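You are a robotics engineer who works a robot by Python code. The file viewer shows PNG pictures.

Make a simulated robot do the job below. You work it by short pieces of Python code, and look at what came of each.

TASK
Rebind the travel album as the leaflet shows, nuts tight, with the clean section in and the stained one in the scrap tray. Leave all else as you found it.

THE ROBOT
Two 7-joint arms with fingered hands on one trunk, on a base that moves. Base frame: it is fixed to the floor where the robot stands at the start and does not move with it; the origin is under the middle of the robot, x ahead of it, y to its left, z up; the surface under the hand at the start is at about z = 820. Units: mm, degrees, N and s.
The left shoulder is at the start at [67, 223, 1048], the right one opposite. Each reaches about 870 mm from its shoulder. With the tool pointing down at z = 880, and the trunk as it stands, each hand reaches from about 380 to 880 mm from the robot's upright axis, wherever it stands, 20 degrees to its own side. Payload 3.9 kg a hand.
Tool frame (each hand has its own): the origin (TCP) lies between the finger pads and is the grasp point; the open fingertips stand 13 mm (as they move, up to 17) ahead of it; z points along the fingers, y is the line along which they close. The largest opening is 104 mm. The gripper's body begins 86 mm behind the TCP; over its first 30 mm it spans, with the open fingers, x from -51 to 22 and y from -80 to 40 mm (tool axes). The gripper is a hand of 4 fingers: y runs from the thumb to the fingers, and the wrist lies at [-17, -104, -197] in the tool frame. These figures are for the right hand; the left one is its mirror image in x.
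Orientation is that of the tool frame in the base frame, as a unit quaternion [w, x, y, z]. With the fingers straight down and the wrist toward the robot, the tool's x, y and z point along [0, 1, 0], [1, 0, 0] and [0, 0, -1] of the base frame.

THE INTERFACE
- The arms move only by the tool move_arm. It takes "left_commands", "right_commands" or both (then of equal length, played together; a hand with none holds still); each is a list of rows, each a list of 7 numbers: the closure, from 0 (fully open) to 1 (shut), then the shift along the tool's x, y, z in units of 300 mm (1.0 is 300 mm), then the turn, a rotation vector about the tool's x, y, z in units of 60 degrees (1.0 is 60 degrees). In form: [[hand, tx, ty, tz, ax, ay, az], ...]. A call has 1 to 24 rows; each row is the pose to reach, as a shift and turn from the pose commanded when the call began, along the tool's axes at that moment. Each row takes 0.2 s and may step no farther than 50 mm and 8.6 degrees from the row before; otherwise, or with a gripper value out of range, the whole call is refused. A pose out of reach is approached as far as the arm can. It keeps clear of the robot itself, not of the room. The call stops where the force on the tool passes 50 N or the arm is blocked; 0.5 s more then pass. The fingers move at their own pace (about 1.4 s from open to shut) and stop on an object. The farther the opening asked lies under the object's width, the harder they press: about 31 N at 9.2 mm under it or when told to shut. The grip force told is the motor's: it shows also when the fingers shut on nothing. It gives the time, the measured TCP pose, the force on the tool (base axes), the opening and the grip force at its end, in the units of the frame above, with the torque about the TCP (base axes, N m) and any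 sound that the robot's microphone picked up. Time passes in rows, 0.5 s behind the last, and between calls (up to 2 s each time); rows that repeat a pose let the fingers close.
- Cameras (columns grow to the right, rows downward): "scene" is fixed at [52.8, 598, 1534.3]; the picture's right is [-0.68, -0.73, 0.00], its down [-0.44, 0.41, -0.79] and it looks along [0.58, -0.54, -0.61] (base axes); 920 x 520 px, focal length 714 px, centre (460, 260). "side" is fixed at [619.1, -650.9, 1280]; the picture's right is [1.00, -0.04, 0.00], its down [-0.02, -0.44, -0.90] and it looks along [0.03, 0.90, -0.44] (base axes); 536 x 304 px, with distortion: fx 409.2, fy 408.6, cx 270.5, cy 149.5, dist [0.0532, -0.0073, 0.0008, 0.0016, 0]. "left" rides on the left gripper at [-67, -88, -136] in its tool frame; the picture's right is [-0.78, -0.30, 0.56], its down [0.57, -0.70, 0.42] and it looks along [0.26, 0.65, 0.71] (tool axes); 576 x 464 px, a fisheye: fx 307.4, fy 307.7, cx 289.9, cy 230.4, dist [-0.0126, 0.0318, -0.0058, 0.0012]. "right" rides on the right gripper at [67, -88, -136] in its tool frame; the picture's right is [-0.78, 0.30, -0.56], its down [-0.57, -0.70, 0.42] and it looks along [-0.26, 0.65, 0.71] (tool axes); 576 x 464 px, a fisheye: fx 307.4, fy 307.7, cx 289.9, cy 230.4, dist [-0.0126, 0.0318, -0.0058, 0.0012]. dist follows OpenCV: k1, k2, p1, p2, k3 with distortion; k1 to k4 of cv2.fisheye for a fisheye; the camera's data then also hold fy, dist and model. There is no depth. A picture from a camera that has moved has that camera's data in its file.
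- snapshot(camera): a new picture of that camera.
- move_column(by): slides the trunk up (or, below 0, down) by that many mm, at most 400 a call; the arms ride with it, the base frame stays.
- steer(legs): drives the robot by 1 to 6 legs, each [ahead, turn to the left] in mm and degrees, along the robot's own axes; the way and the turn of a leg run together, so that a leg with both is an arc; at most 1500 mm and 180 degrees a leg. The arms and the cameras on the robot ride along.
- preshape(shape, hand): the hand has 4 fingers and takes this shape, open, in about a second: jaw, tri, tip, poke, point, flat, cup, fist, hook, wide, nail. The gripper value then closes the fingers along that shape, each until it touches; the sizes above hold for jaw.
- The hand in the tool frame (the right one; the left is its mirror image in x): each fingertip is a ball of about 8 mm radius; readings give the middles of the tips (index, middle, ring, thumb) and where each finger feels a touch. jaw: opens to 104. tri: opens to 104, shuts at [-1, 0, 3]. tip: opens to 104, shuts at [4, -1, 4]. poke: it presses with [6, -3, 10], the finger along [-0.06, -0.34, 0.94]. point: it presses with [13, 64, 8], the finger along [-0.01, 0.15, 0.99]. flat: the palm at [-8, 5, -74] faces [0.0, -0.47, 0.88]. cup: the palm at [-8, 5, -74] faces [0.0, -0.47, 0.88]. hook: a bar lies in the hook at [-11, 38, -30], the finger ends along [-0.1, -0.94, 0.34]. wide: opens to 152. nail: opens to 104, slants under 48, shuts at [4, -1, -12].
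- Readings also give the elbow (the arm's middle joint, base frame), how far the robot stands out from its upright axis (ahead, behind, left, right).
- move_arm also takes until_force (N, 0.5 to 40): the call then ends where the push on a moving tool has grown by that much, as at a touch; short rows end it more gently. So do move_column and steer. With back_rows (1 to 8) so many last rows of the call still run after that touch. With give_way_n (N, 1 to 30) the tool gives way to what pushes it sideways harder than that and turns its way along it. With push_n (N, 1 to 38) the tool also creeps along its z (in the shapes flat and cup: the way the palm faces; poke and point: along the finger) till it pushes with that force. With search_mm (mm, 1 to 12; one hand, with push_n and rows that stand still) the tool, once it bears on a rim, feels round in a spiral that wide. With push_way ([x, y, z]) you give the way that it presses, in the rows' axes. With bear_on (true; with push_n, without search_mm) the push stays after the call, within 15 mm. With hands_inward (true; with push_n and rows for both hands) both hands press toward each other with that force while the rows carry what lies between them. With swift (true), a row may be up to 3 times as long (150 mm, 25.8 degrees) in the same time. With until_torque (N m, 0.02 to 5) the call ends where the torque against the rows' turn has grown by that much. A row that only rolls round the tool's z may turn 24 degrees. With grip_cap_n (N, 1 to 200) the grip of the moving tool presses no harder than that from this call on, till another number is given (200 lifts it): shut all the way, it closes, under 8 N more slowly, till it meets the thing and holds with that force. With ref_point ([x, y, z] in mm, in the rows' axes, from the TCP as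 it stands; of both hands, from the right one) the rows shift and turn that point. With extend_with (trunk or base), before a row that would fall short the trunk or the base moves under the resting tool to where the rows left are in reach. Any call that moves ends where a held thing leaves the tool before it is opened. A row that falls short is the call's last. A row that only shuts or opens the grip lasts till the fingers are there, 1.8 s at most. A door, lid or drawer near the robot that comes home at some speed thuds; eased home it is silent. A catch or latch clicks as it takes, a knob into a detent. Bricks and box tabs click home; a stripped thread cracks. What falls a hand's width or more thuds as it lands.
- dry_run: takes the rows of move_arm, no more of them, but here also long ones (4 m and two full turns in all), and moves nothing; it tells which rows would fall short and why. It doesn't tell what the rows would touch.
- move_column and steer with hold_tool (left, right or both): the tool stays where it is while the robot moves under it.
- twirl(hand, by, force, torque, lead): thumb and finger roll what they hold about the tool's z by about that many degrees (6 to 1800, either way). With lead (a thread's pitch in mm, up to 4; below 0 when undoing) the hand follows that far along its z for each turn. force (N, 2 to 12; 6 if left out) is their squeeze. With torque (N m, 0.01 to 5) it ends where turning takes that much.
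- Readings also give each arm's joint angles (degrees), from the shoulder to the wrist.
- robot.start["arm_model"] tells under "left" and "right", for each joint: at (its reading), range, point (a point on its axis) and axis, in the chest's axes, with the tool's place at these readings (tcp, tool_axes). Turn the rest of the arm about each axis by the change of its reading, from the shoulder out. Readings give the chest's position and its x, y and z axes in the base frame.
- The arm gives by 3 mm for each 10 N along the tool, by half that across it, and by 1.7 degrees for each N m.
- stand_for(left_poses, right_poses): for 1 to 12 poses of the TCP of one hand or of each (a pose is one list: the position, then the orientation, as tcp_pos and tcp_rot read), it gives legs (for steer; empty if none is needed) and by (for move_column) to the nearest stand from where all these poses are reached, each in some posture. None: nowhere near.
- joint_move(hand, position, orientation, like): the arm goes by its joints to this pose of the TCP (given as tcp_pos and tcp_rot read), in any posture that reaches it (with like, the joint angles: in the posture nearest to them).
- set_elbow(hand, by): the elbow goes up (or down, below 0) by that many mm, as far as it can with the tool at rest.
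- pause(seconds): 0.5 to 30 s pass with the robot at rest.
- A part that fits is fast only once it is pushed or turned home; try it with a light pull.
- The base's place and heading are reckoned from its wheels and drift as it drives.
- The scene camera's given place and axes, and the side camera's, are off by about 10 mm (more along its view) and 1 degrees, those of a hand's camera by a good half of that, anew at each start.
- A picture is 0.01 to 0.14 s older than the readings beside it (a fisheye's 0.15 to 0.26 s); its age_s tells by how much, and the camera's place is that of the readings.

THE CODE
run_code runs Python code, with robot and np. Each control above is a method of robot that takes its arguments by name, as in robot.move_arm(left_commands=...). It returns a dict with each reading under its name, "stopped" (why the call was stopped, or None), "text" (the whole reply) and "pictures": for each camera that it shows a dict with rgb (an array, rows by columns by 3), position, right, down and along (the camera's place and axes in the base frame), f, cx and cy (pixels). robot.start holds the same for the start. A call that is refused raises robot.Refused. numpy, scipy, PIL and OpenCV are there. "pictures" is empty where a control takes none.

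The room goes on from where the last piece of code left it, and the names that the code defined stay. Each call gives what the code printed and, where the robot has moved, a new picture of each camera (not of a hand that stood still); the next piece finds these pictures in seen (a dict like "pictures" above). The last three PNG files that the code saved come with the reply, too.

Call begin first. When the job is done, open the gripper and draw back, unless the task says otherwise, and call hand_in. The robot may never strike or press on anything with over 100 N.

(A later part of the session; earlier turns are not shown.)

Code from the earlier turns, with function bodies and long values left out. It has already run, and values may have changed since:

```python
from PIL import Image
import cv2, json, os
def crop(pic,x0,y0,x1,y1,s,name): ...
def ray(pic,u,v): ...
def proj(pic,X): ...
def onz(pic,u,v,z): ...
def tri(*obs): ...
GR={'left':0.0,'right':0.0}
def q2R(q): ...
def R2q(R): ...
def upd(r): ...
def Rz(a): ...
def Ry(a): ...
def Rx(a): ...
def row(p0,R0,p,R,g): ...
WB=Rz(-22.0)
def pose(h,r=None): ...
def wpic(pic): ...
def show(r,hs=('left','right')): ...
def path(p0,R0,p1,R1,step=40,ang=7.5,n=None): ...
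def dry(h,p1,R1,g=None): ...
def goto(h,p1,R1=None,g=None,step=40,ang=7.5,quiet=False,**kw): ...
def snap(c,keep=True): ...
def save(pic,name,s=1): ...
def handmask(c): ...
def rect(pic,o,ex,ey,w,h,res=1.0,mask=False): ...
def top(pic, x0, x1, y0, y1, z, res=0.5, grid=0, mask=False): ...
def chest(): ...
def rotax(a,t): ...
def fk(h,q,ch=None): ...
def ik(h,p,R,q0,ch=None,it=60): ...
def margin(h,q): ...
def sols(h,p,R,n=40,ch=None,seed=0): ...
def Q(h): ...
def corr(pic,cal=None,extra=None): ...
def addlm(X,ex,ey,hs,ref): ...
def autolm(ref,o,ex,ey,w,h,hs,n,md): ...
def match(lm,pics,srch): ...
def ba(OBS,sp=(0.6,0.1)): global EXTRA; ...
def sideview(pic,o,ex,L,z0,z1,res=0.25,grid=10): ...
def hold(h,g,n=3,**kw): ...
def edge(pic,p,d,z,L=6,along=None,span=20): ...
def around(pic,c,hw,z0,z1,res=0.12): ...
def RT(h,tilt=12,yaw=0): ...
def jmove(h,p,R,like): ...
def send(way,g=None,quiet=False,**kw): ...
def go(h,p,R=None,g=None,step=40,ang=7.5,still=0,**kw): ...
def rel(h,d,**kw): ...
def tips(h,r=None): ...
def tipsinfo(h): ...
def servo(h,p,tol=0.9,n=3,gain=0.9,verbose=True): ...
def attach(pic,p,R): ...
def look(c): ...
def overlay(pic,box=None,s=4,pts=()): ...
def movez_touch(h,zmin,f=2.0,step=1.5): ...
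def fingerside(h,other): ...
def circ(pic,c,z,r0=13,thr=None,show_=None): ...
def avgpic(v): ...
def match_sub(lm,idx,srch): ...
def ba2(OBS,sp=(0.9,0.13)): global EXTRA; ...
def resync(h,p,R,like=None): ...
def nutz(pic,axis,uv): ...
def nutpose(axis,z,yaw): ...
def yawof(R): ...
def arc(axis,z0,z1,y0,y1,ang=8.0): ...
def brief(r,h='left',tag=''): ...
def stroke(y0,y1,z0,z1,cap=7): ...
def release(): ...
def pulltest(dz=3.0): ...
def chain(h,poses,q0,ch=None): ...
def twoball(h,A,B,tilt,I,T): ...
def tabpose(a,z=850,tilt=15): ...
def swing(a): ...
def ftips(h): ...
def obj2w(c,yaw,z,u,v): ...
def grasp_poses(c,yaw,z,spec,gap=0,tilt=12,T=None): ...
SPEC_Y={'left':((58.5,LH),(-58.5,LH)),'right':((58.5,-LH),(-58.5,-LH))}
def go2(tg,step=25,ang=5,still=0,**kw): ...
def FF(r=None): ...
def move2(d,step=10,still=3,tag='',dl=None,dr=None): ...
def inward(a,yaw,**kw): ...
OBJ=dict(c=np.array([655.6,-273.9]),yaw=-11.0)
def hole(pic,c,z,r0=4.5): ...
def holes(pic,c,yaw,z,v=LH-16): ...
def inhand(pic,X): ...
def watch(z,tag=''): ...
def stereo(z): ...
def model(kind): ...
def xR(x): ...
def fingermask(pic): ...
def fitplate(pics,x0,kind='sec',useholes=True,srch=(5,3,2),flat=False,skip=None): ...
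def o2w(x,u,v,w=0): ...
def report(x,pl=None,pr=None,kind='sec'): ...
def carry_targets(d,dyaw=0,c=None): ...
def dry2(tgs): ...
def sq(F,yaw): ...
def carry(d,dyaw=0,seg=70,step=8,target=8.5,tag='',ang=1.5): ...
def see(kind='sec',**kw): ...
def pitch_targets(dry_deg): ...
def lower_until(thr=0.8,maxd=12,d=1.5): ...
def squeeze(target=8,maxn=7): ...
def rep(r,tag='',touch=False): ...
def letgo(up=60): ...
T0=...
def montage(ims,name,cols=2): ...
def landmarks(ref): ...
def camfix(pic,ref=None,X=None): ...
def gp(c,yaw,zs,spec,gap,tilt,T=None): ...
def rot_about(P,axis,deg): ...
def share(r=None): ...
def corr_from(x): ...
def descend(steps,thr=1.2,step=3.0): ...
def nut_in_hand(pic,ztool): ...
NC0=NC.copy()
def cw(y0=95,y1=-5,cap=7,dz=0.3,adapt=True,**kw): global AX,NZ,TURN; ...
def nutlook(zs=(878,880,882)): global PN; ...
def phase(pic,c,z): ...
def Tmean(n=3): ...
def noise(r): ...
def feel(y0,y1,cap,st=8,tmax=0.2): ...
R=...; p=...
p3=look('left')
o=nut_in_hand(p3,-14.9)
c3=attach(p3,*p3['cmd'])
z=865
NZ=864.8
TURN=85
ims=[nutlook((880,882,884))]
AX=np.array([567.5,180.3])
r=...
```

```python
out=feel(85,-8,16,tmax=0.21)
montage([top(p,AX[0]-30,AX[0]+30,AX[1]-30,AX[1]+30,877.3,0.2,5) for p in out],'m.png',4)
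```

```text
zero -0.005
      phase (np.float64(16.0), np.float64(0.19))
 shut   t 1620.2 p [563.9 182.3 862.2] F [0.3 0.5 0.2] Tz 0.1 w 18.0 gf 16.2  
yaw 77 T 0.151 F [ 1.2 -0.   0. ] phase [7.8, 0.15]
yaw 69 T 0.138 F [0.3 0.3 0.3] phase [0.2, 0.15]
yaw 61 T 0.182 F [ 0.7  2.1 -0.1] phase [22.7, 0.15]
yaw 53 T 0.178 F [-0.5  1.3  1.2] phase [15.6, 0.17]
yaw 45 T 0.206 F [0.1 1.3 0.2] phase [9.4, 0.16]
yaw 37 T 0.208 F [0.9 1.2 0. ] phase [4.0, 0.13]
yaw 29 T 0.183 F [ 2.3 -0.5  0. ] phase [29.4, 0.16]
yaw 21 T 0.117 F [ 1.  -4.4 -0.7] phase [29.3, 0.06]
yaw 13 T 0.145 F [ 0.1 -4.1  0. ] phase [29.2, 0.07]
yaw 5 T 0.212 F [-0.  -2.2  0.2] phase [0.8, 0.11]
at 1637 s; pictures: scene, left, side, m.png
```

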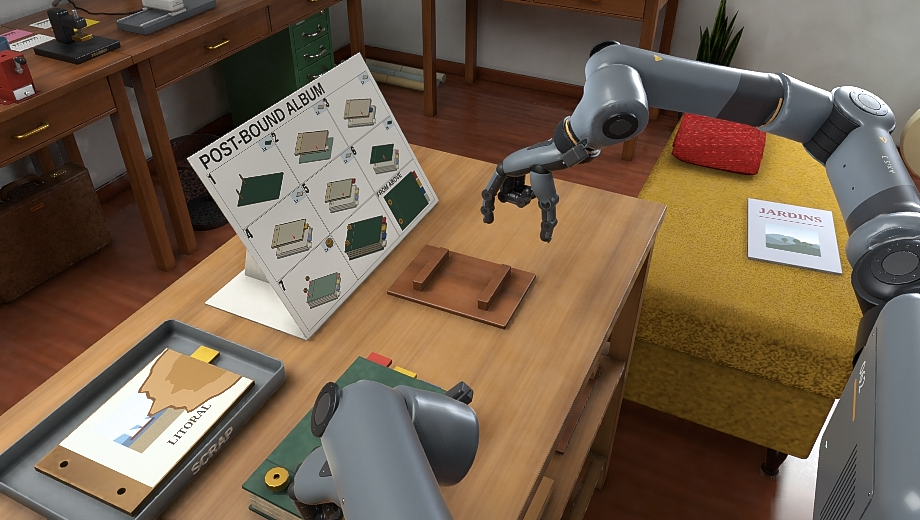

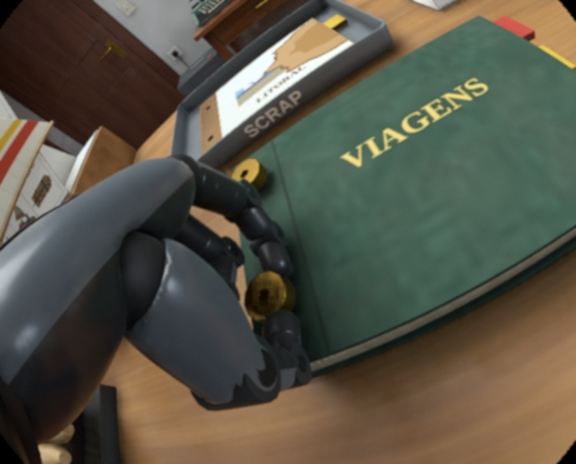

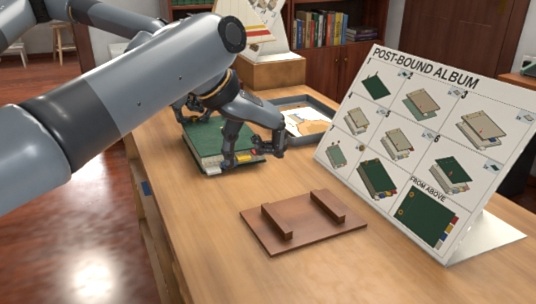

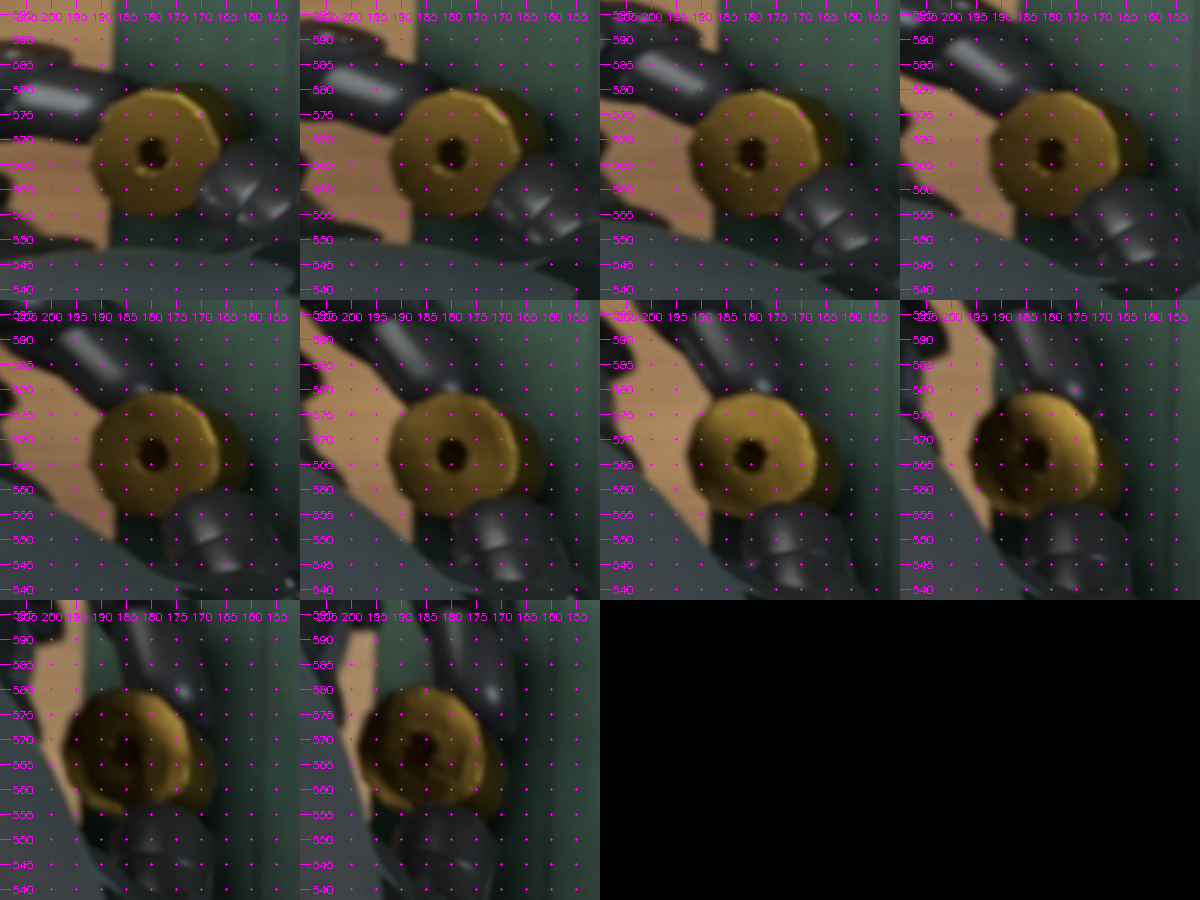

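```python
r=hold('left',0.6,4,grip_cap_n=200); noise(r); brief(r)
rel('left',[0,0,45],step=10,quiet=True)
r=upd(robot.preshape(shape='tip',hand='left')); GR['left']=0
tgA=grasp_poses(np.array([610.,90]),-1.5,905,SPEC_Y,gap=15,tilt=10,T=T0)
resync('left',*tgA['left'],like=[70,76,-58,103,-108,66,-128]); hold('left',0,3)
tgA=grasp_poses(np.array([610.,90]),-1.5,925,SPEC_Y,gap=25,tilt=10,T=T0)
go('right',*tgA['right'],g=0,step=25,still=3)
OBJ.update(c=np.array([609.,89]),yaw=-2,z=866)
pl,pr,xs=see('cov',useholes=False,srch=(8,5,3,2))
print([circ(pl,o2w(xs[0],u,95),877.3) for u in(-45,45)])
montage([top(pl,510,710,-50,220,865,0.4,20),top(pr,510,710,-50,220,865,0.4,20)],'m.png')
```

```text
t 1638.8 p [569.7 184.5 862.8] F [-0.3 -0.9 -0.1] Tz 0.01 w 41.7 gf 0.0  
t 1643.2 stopped: None
  left [612.9 229.6 905.4] rv [-9.8 -0.7  3.9] F [0.7 0.1 0.7] T [0.01, -0.01, -0.01] w 97.1 gf 0.1 J [  66   82  -56   97  -99   60 -138]
   err [-0.9  0.5 -0.7]
t 1647.1 stopped: None
  right [607.1 -57.9 925.6] rv [ 9.9 -0.7 -7.2] F [-0.4 -0.7  0.4] T [0.04, -0.01, 0.02] w 99.1 gf 0.0 J [  76   56  -54   96 -117   79 -115]
   err right [ 0.8  1.  -0.5]
(130, 0.16)  pose [608.9  89.5 861.2] rx -0.41 ry -2.10 yaw -2.33 holes [657.7 182.6 862.2] [567.8 186.2 858.9]
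    balls in sheet frame left [[59.2, 133.8, 41.8], [-59.8, 133.1, 46.3]]
(148, 0.17)  pose [609.2  88.  866.6] rx -0.15 ry 1.22 yaw -2.13 holes [657.7 181.2 865.4] [567.8 184.6 867.4]
    balls in sheet frame right [[60.6, -139.4, 58.0], [-58.4, -140.7, 57.1]]
(277, 0.33)  pose [609.3  88.2 866.9] rx 0.00 ry 2.22 yaw -2.16 holes [657.8 181.4 865.2] [568.  184.8 868.7]
[array([567.7, 183.9,  12.5]), array([657.8, 180.8,  12.6])]
at 1648 s; pictures: scene, right, left, side, m.png
```

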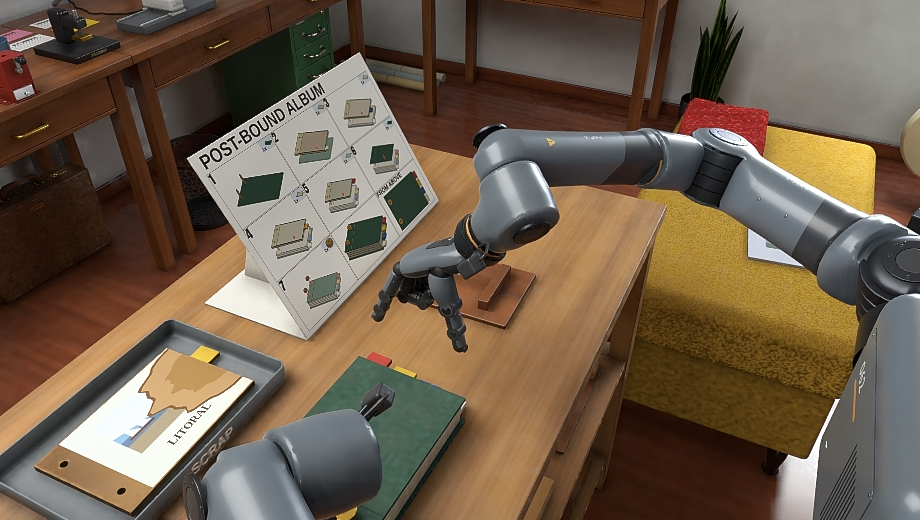

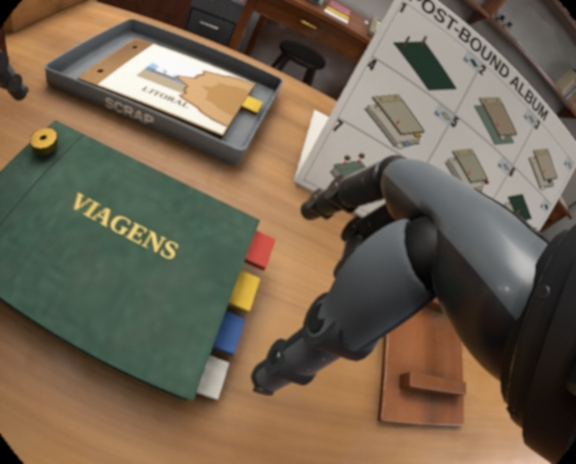

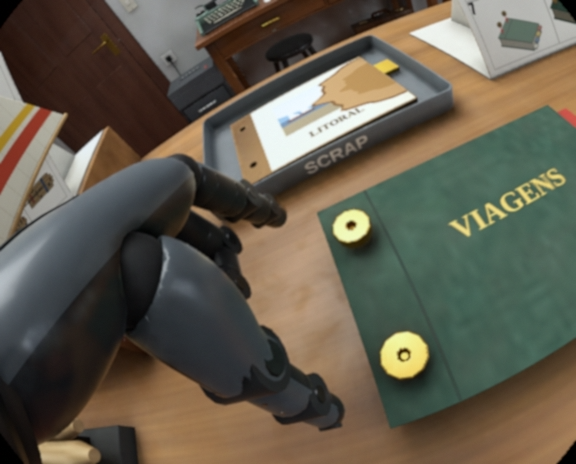

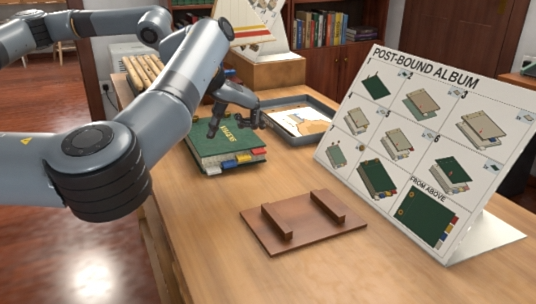

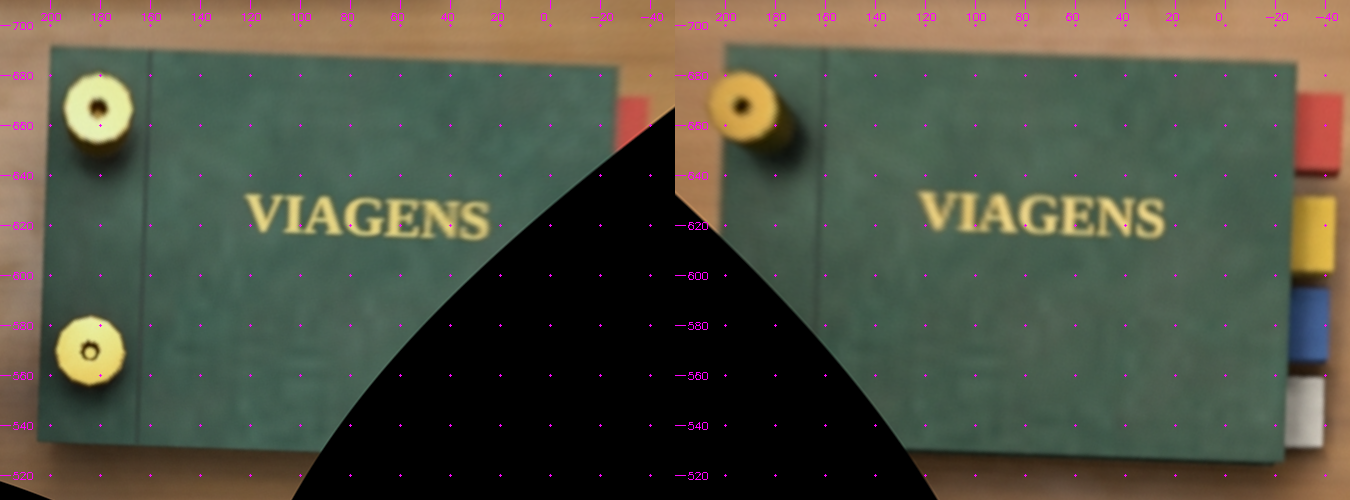

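```python
go('right',[560,-250,970],Rz(-10)@RT('right',7),quiet=True)
c0=np.array([609.2,88.0]); y0=-2.2; c1=np.array([598.3,41.8])
SPP={'left':((59,115.),(-59,115.)),'right':((59,-115.),(-59,-115.))}
def pushpose(c,yaw,gap,z=855): return grasp_poses(np.array(c),yaw,z,SPP,gap=gap,tilt=10,T=T0)['left']
r=go('left',*pushpose(c0,y0,7),step=10,still=2,quiet=True); brief(r,tag='beside')
for i in range(5):
    f=i/4*0.85; r=go('left',*pushpose(c0+(c1-c0)*f,y0*(1-f),-2 if i else 0),step=3,ang=1,still=2,quiet=True); F,T=brief(r,tag='push %.2f'%f); noise(r)
    if r['stopped'] or np.linalg.norm(F)>16: break
pl=look('left')
print([circ(pl,np.array([c0[0]+(c1-c0)[0]*f+u,c0[1]+(c1-c0)[1]*f+95]),877.3) for u in(-45,45)])
montage([top(pl,500,700,-80,200,865,0.4,20)],'m.png',1)
```

```text
beside t 1654.1 p [613.2 223.9 856.6] F [-0.2  0.1 -0.2] Tz 0.01 w 97.1 gf 0.0  
push 0.00 t 1655.5 p [613.8 216.7 855.7] F [ 0.2  0.7 -0.4] Tz 0.04 w 97.1 gf 0.1  
push 0.21 t 1657.3 p [609.5 205.6 855.9] F [ 0.4  3.3 -1.1] Tz 0.02 w 97.0 gf 0.0  
push 0.42 t 1659.0 p [608.2 194.4 856.9] F [ 0.2  1.5 -0.4] Tz 0.0 w 99.9 gf 0.1  
push 0.64 t 1660.5 p [603.3 186.4 854.7] F [0.6 4.8 1.4] Tz -0.16 w 99.9 gf 0.0  
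push 0.85 t 1661.8 p [600.4 176.  856.2] F [0.3 5.2 0.4] Tz -0.06 w 99.9 gf 0.1  
[array([562. , 145. ,  12.4]), array([652.6, 143.4,  12.6])]
at 1662 s; pictures: scene, right, left, side, m.png
```

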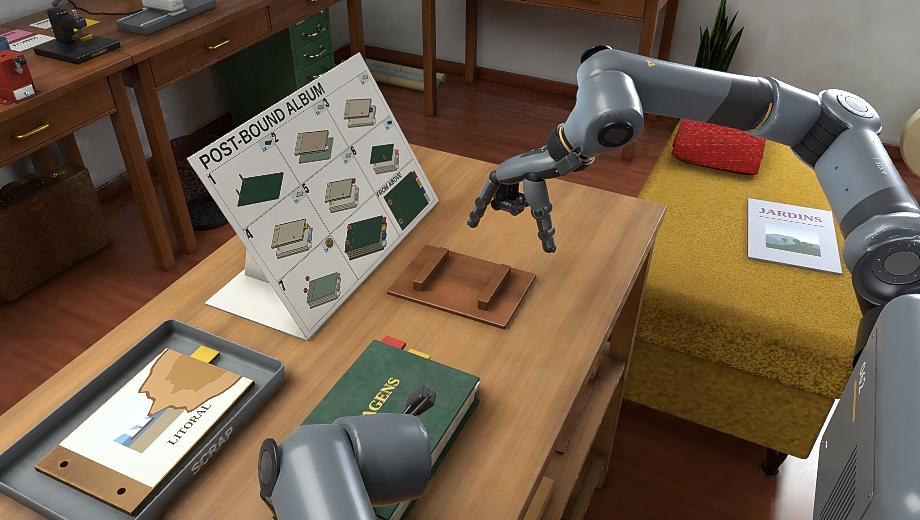

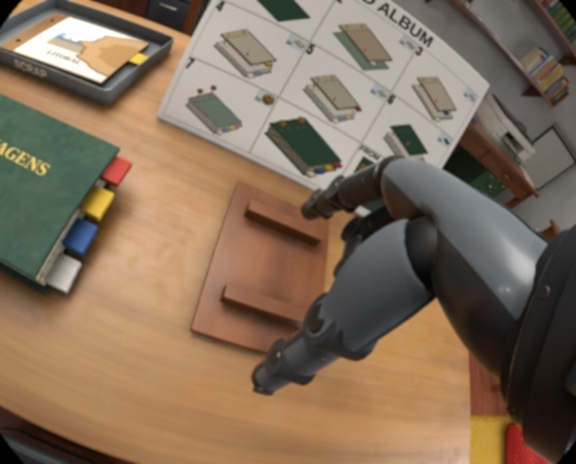

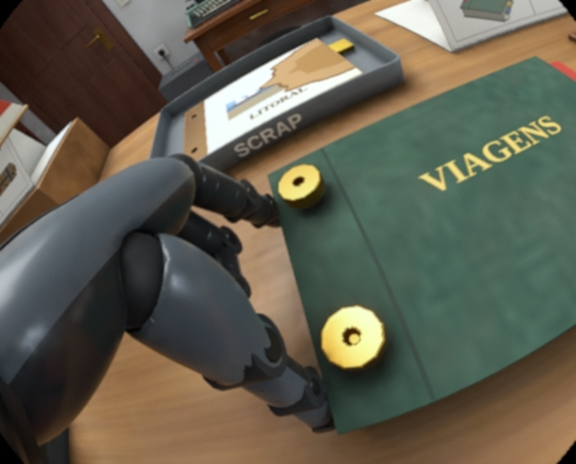

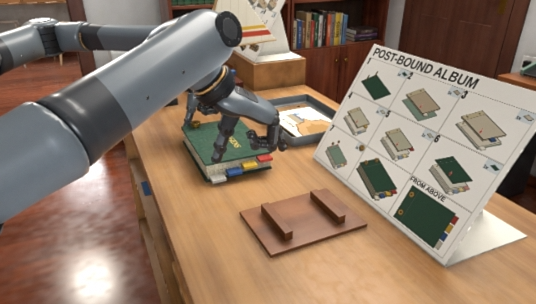

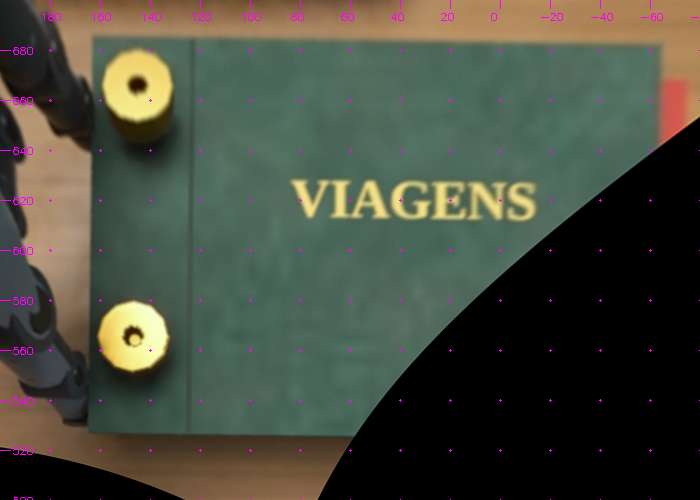

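```python
r=go('left',*pushpose(c1+[-1,-0.3],0.3,-2),step=2,ang=1,still=2,quiet=True); brief(r,tag='push'); noise(r)
r=rel('left',[0,15,0],step=3,still=1,quiet=True)
r=rel('left',[0,0,45],step=12,still=1,quiet=True)
p,R=pushpose([580,110],0,10,z=865); r=go('left',p+[0,0,35],R,step=15,quiet=True); r=go('left',p,R,step=12,still=3,quiet=True)
pl=look('left')
n=[circ(pl,np.array([603+u,137]),877.3) for u in(-45,45)]; print(n)
montage([around(pl,n[0],24,850,890,0.1),around(pl,n[1],24,850,890,0.1)],'m.png',2)
```

```text
push t 1663.3 p [597.3 170.3 856.2] F [0.8 5.2 0.7] Tz -0.06 w 94.3 gf 0.0  
[array([559.6, 137.5,  12.8]), array([651.1, 137.6,  12.8])]
at 1671 s; pictures: scene, left, side, m.png
```

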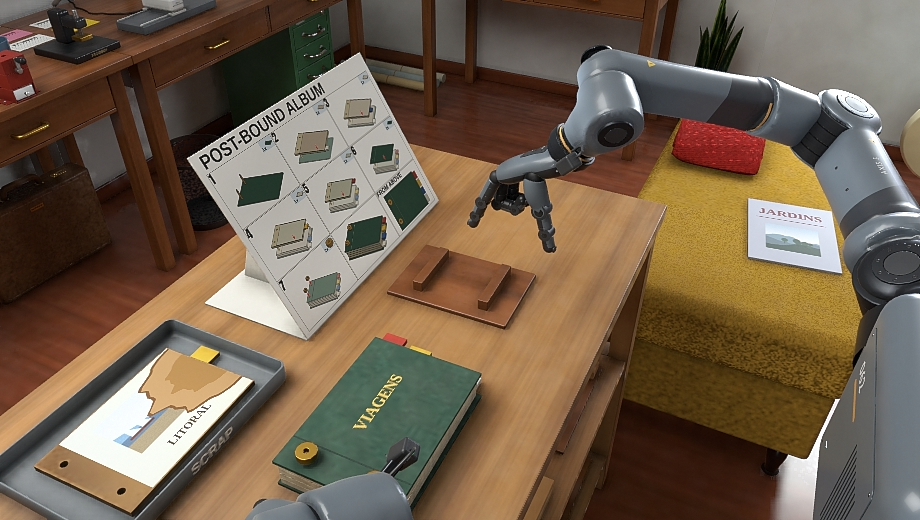

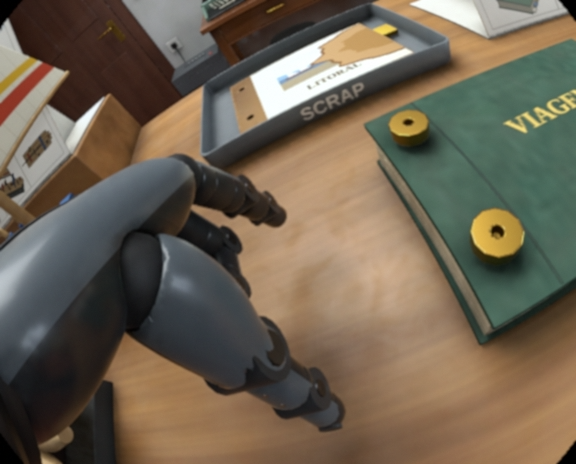

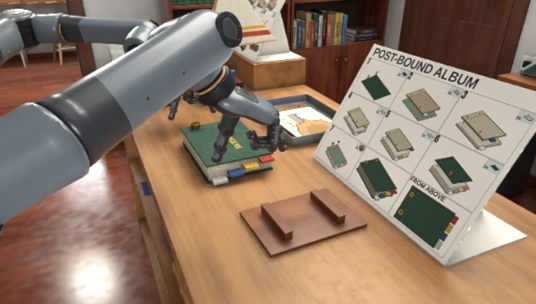

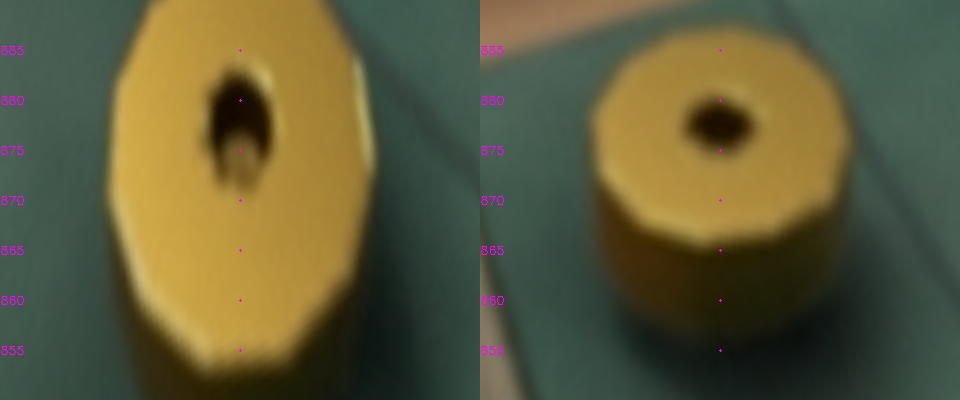

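```python
rel('left',[0,0,90],step=20,quiet=True)
go('left',[470,300,1000],Rz(10)@RT('left',7),step=25,quiet=True)
go('right',[470,-300,1010],Rz(-10)@RT('right',7),step=25,still=3)
r=upd(robot.pause(seconds=2)); noise(r); show(r)
a=robot.start['pictures']; s=snap('scene',False); d=snap('side',False)
Image.fromarray(np.vstack([a['scene']['rgb'],s['rgb']])).save('cmp1.png')
Image.fromarray(cv2.resize(np.vstack([a['side']['rgb'],d['rgb']]),None,fx=2,fy=2,interpolation=cv2.INTER_CUBIC)).save('cmp2.png')
```

```text
t 1678.6 stopped: None
  right [ 470.  -298.5 1009.4] rv [  6.9  -0.4 -10. ] F [0.2 0.3 0.2] T [0.03, 0.01, -0.02] w 99.1 gf 0.0 J [  58  120  -40  118  -75   62 -142]
   err right [ 0.   1.5 -0.6]
t 1680.9 stopped: None
  left [468.4 298.5 998.8] rv [-6.9 -0.4 10.2] F [ 0.2 -0.6 -0.3] T [0.01, -0.01, -0.01] w 94.4 gf 0.1 J [  62  121  -46  120  -76   60 -142]
  right [ 470.3 -298.6 1009.2] rv [  6.9  -0.4 -10. ] F [-0.1  0.7 -0.1] T [0.01, -0.01, 0.03] w 99.1 gf 0.1 J [  58  120  -40  118  -75   62 -142]
at 1682 s; pictures: scene, right, left, side, cmp1.png, cmp2.png
```

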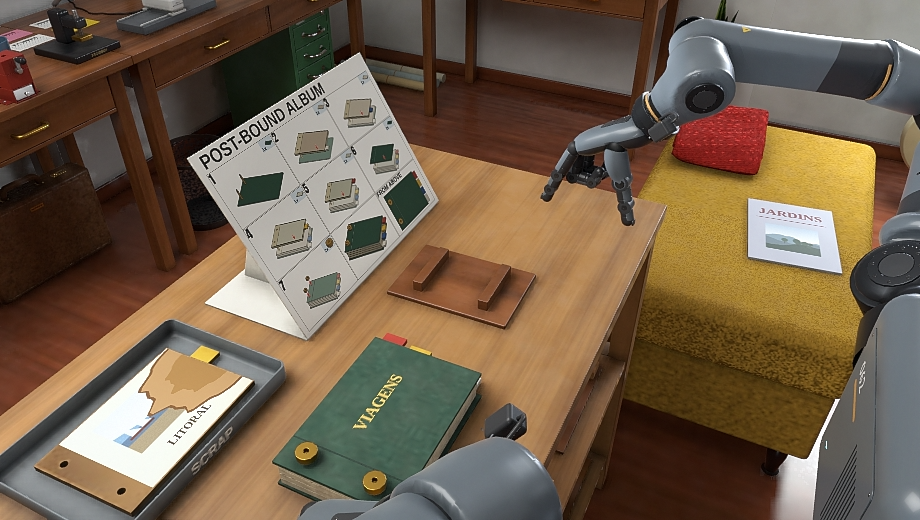

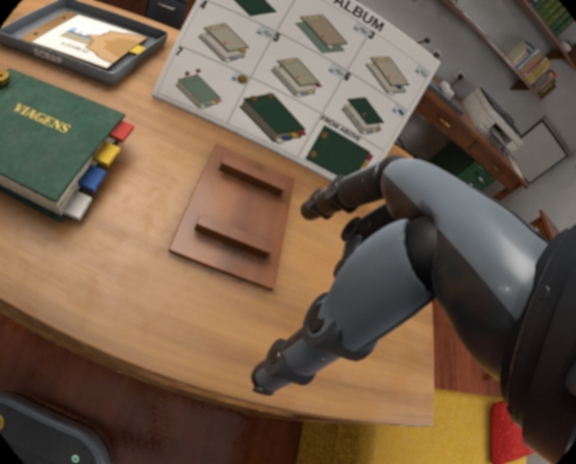

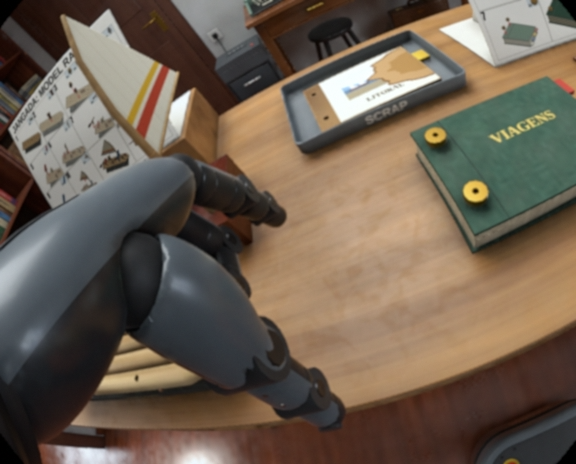

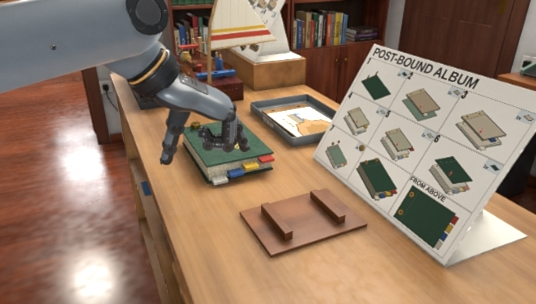

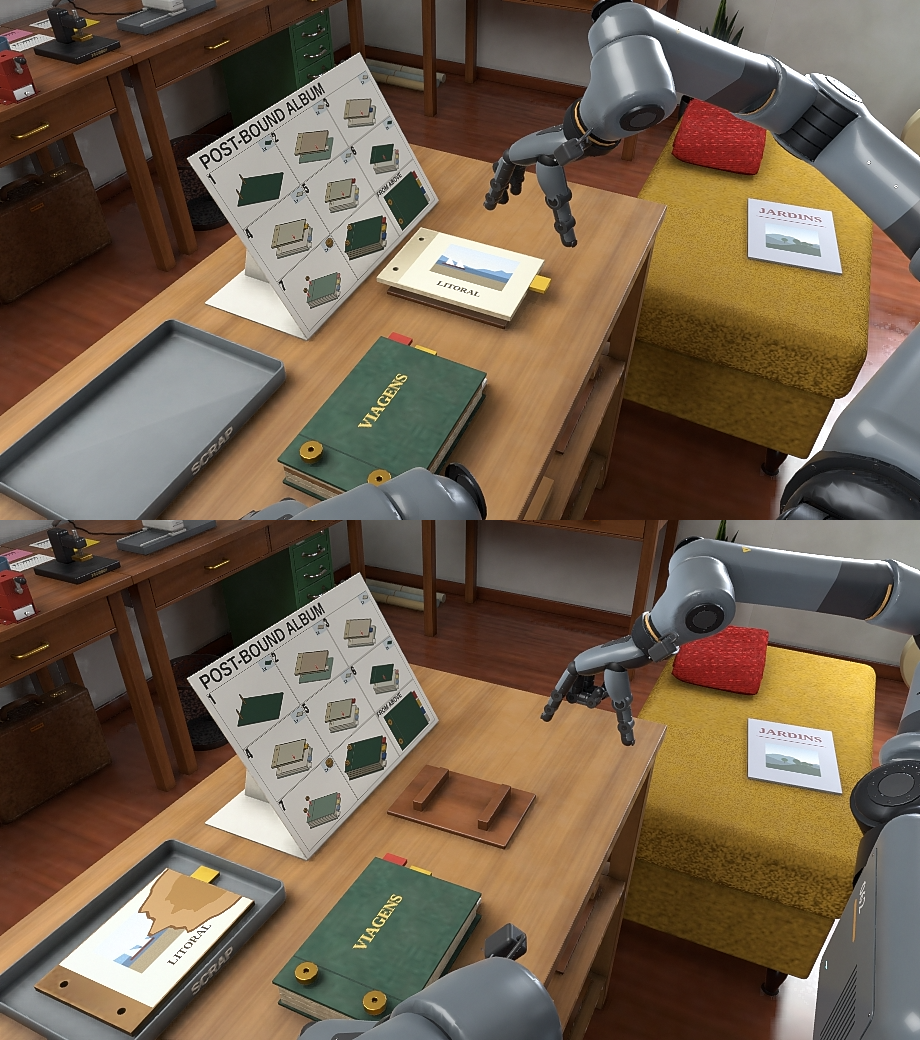

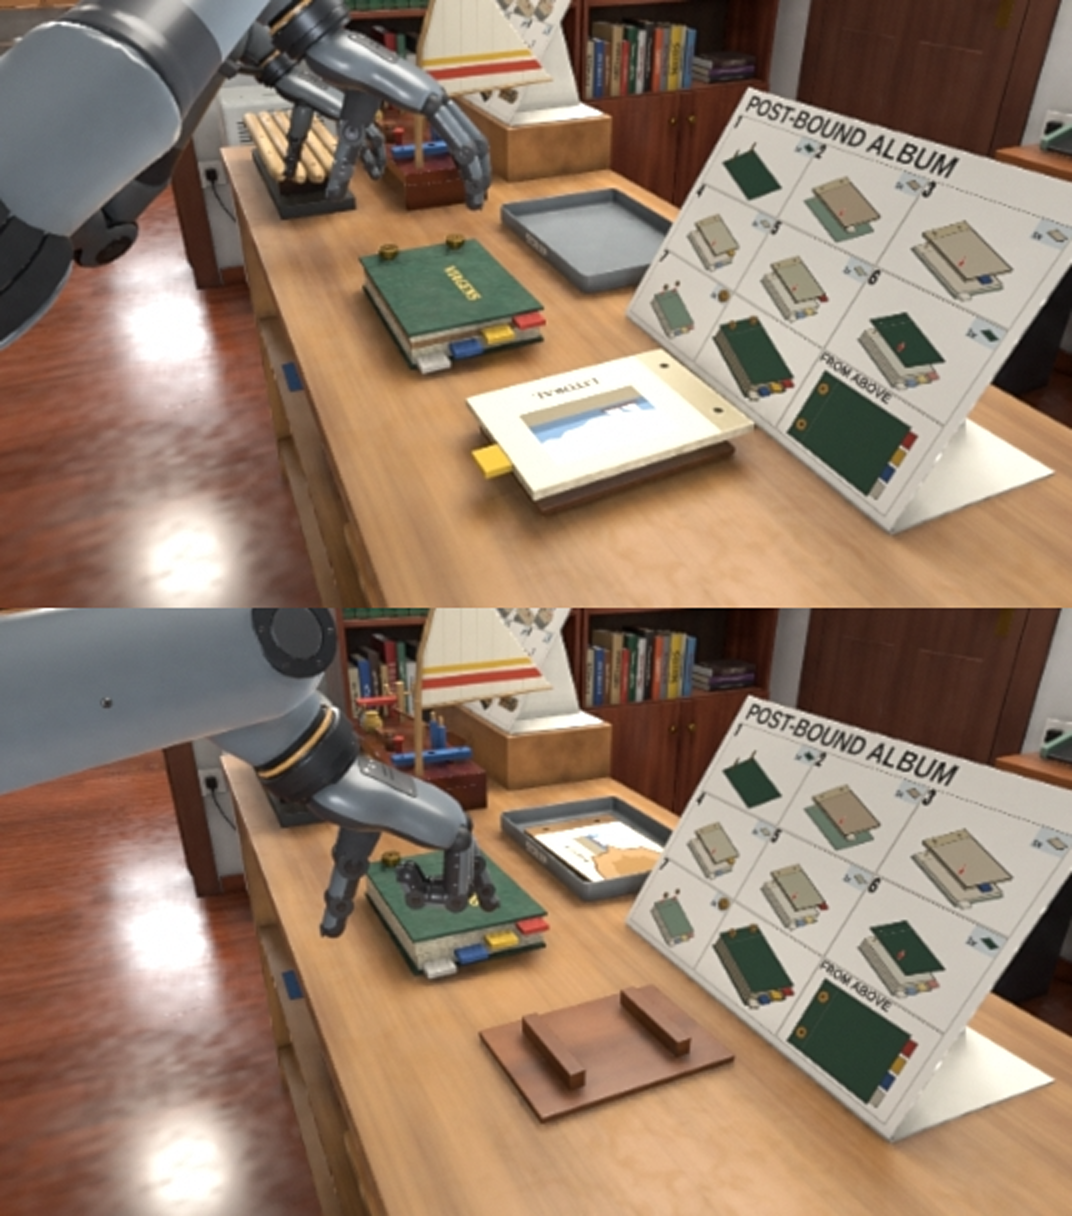

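Request:
hand_in()

```text
Handed in.
```

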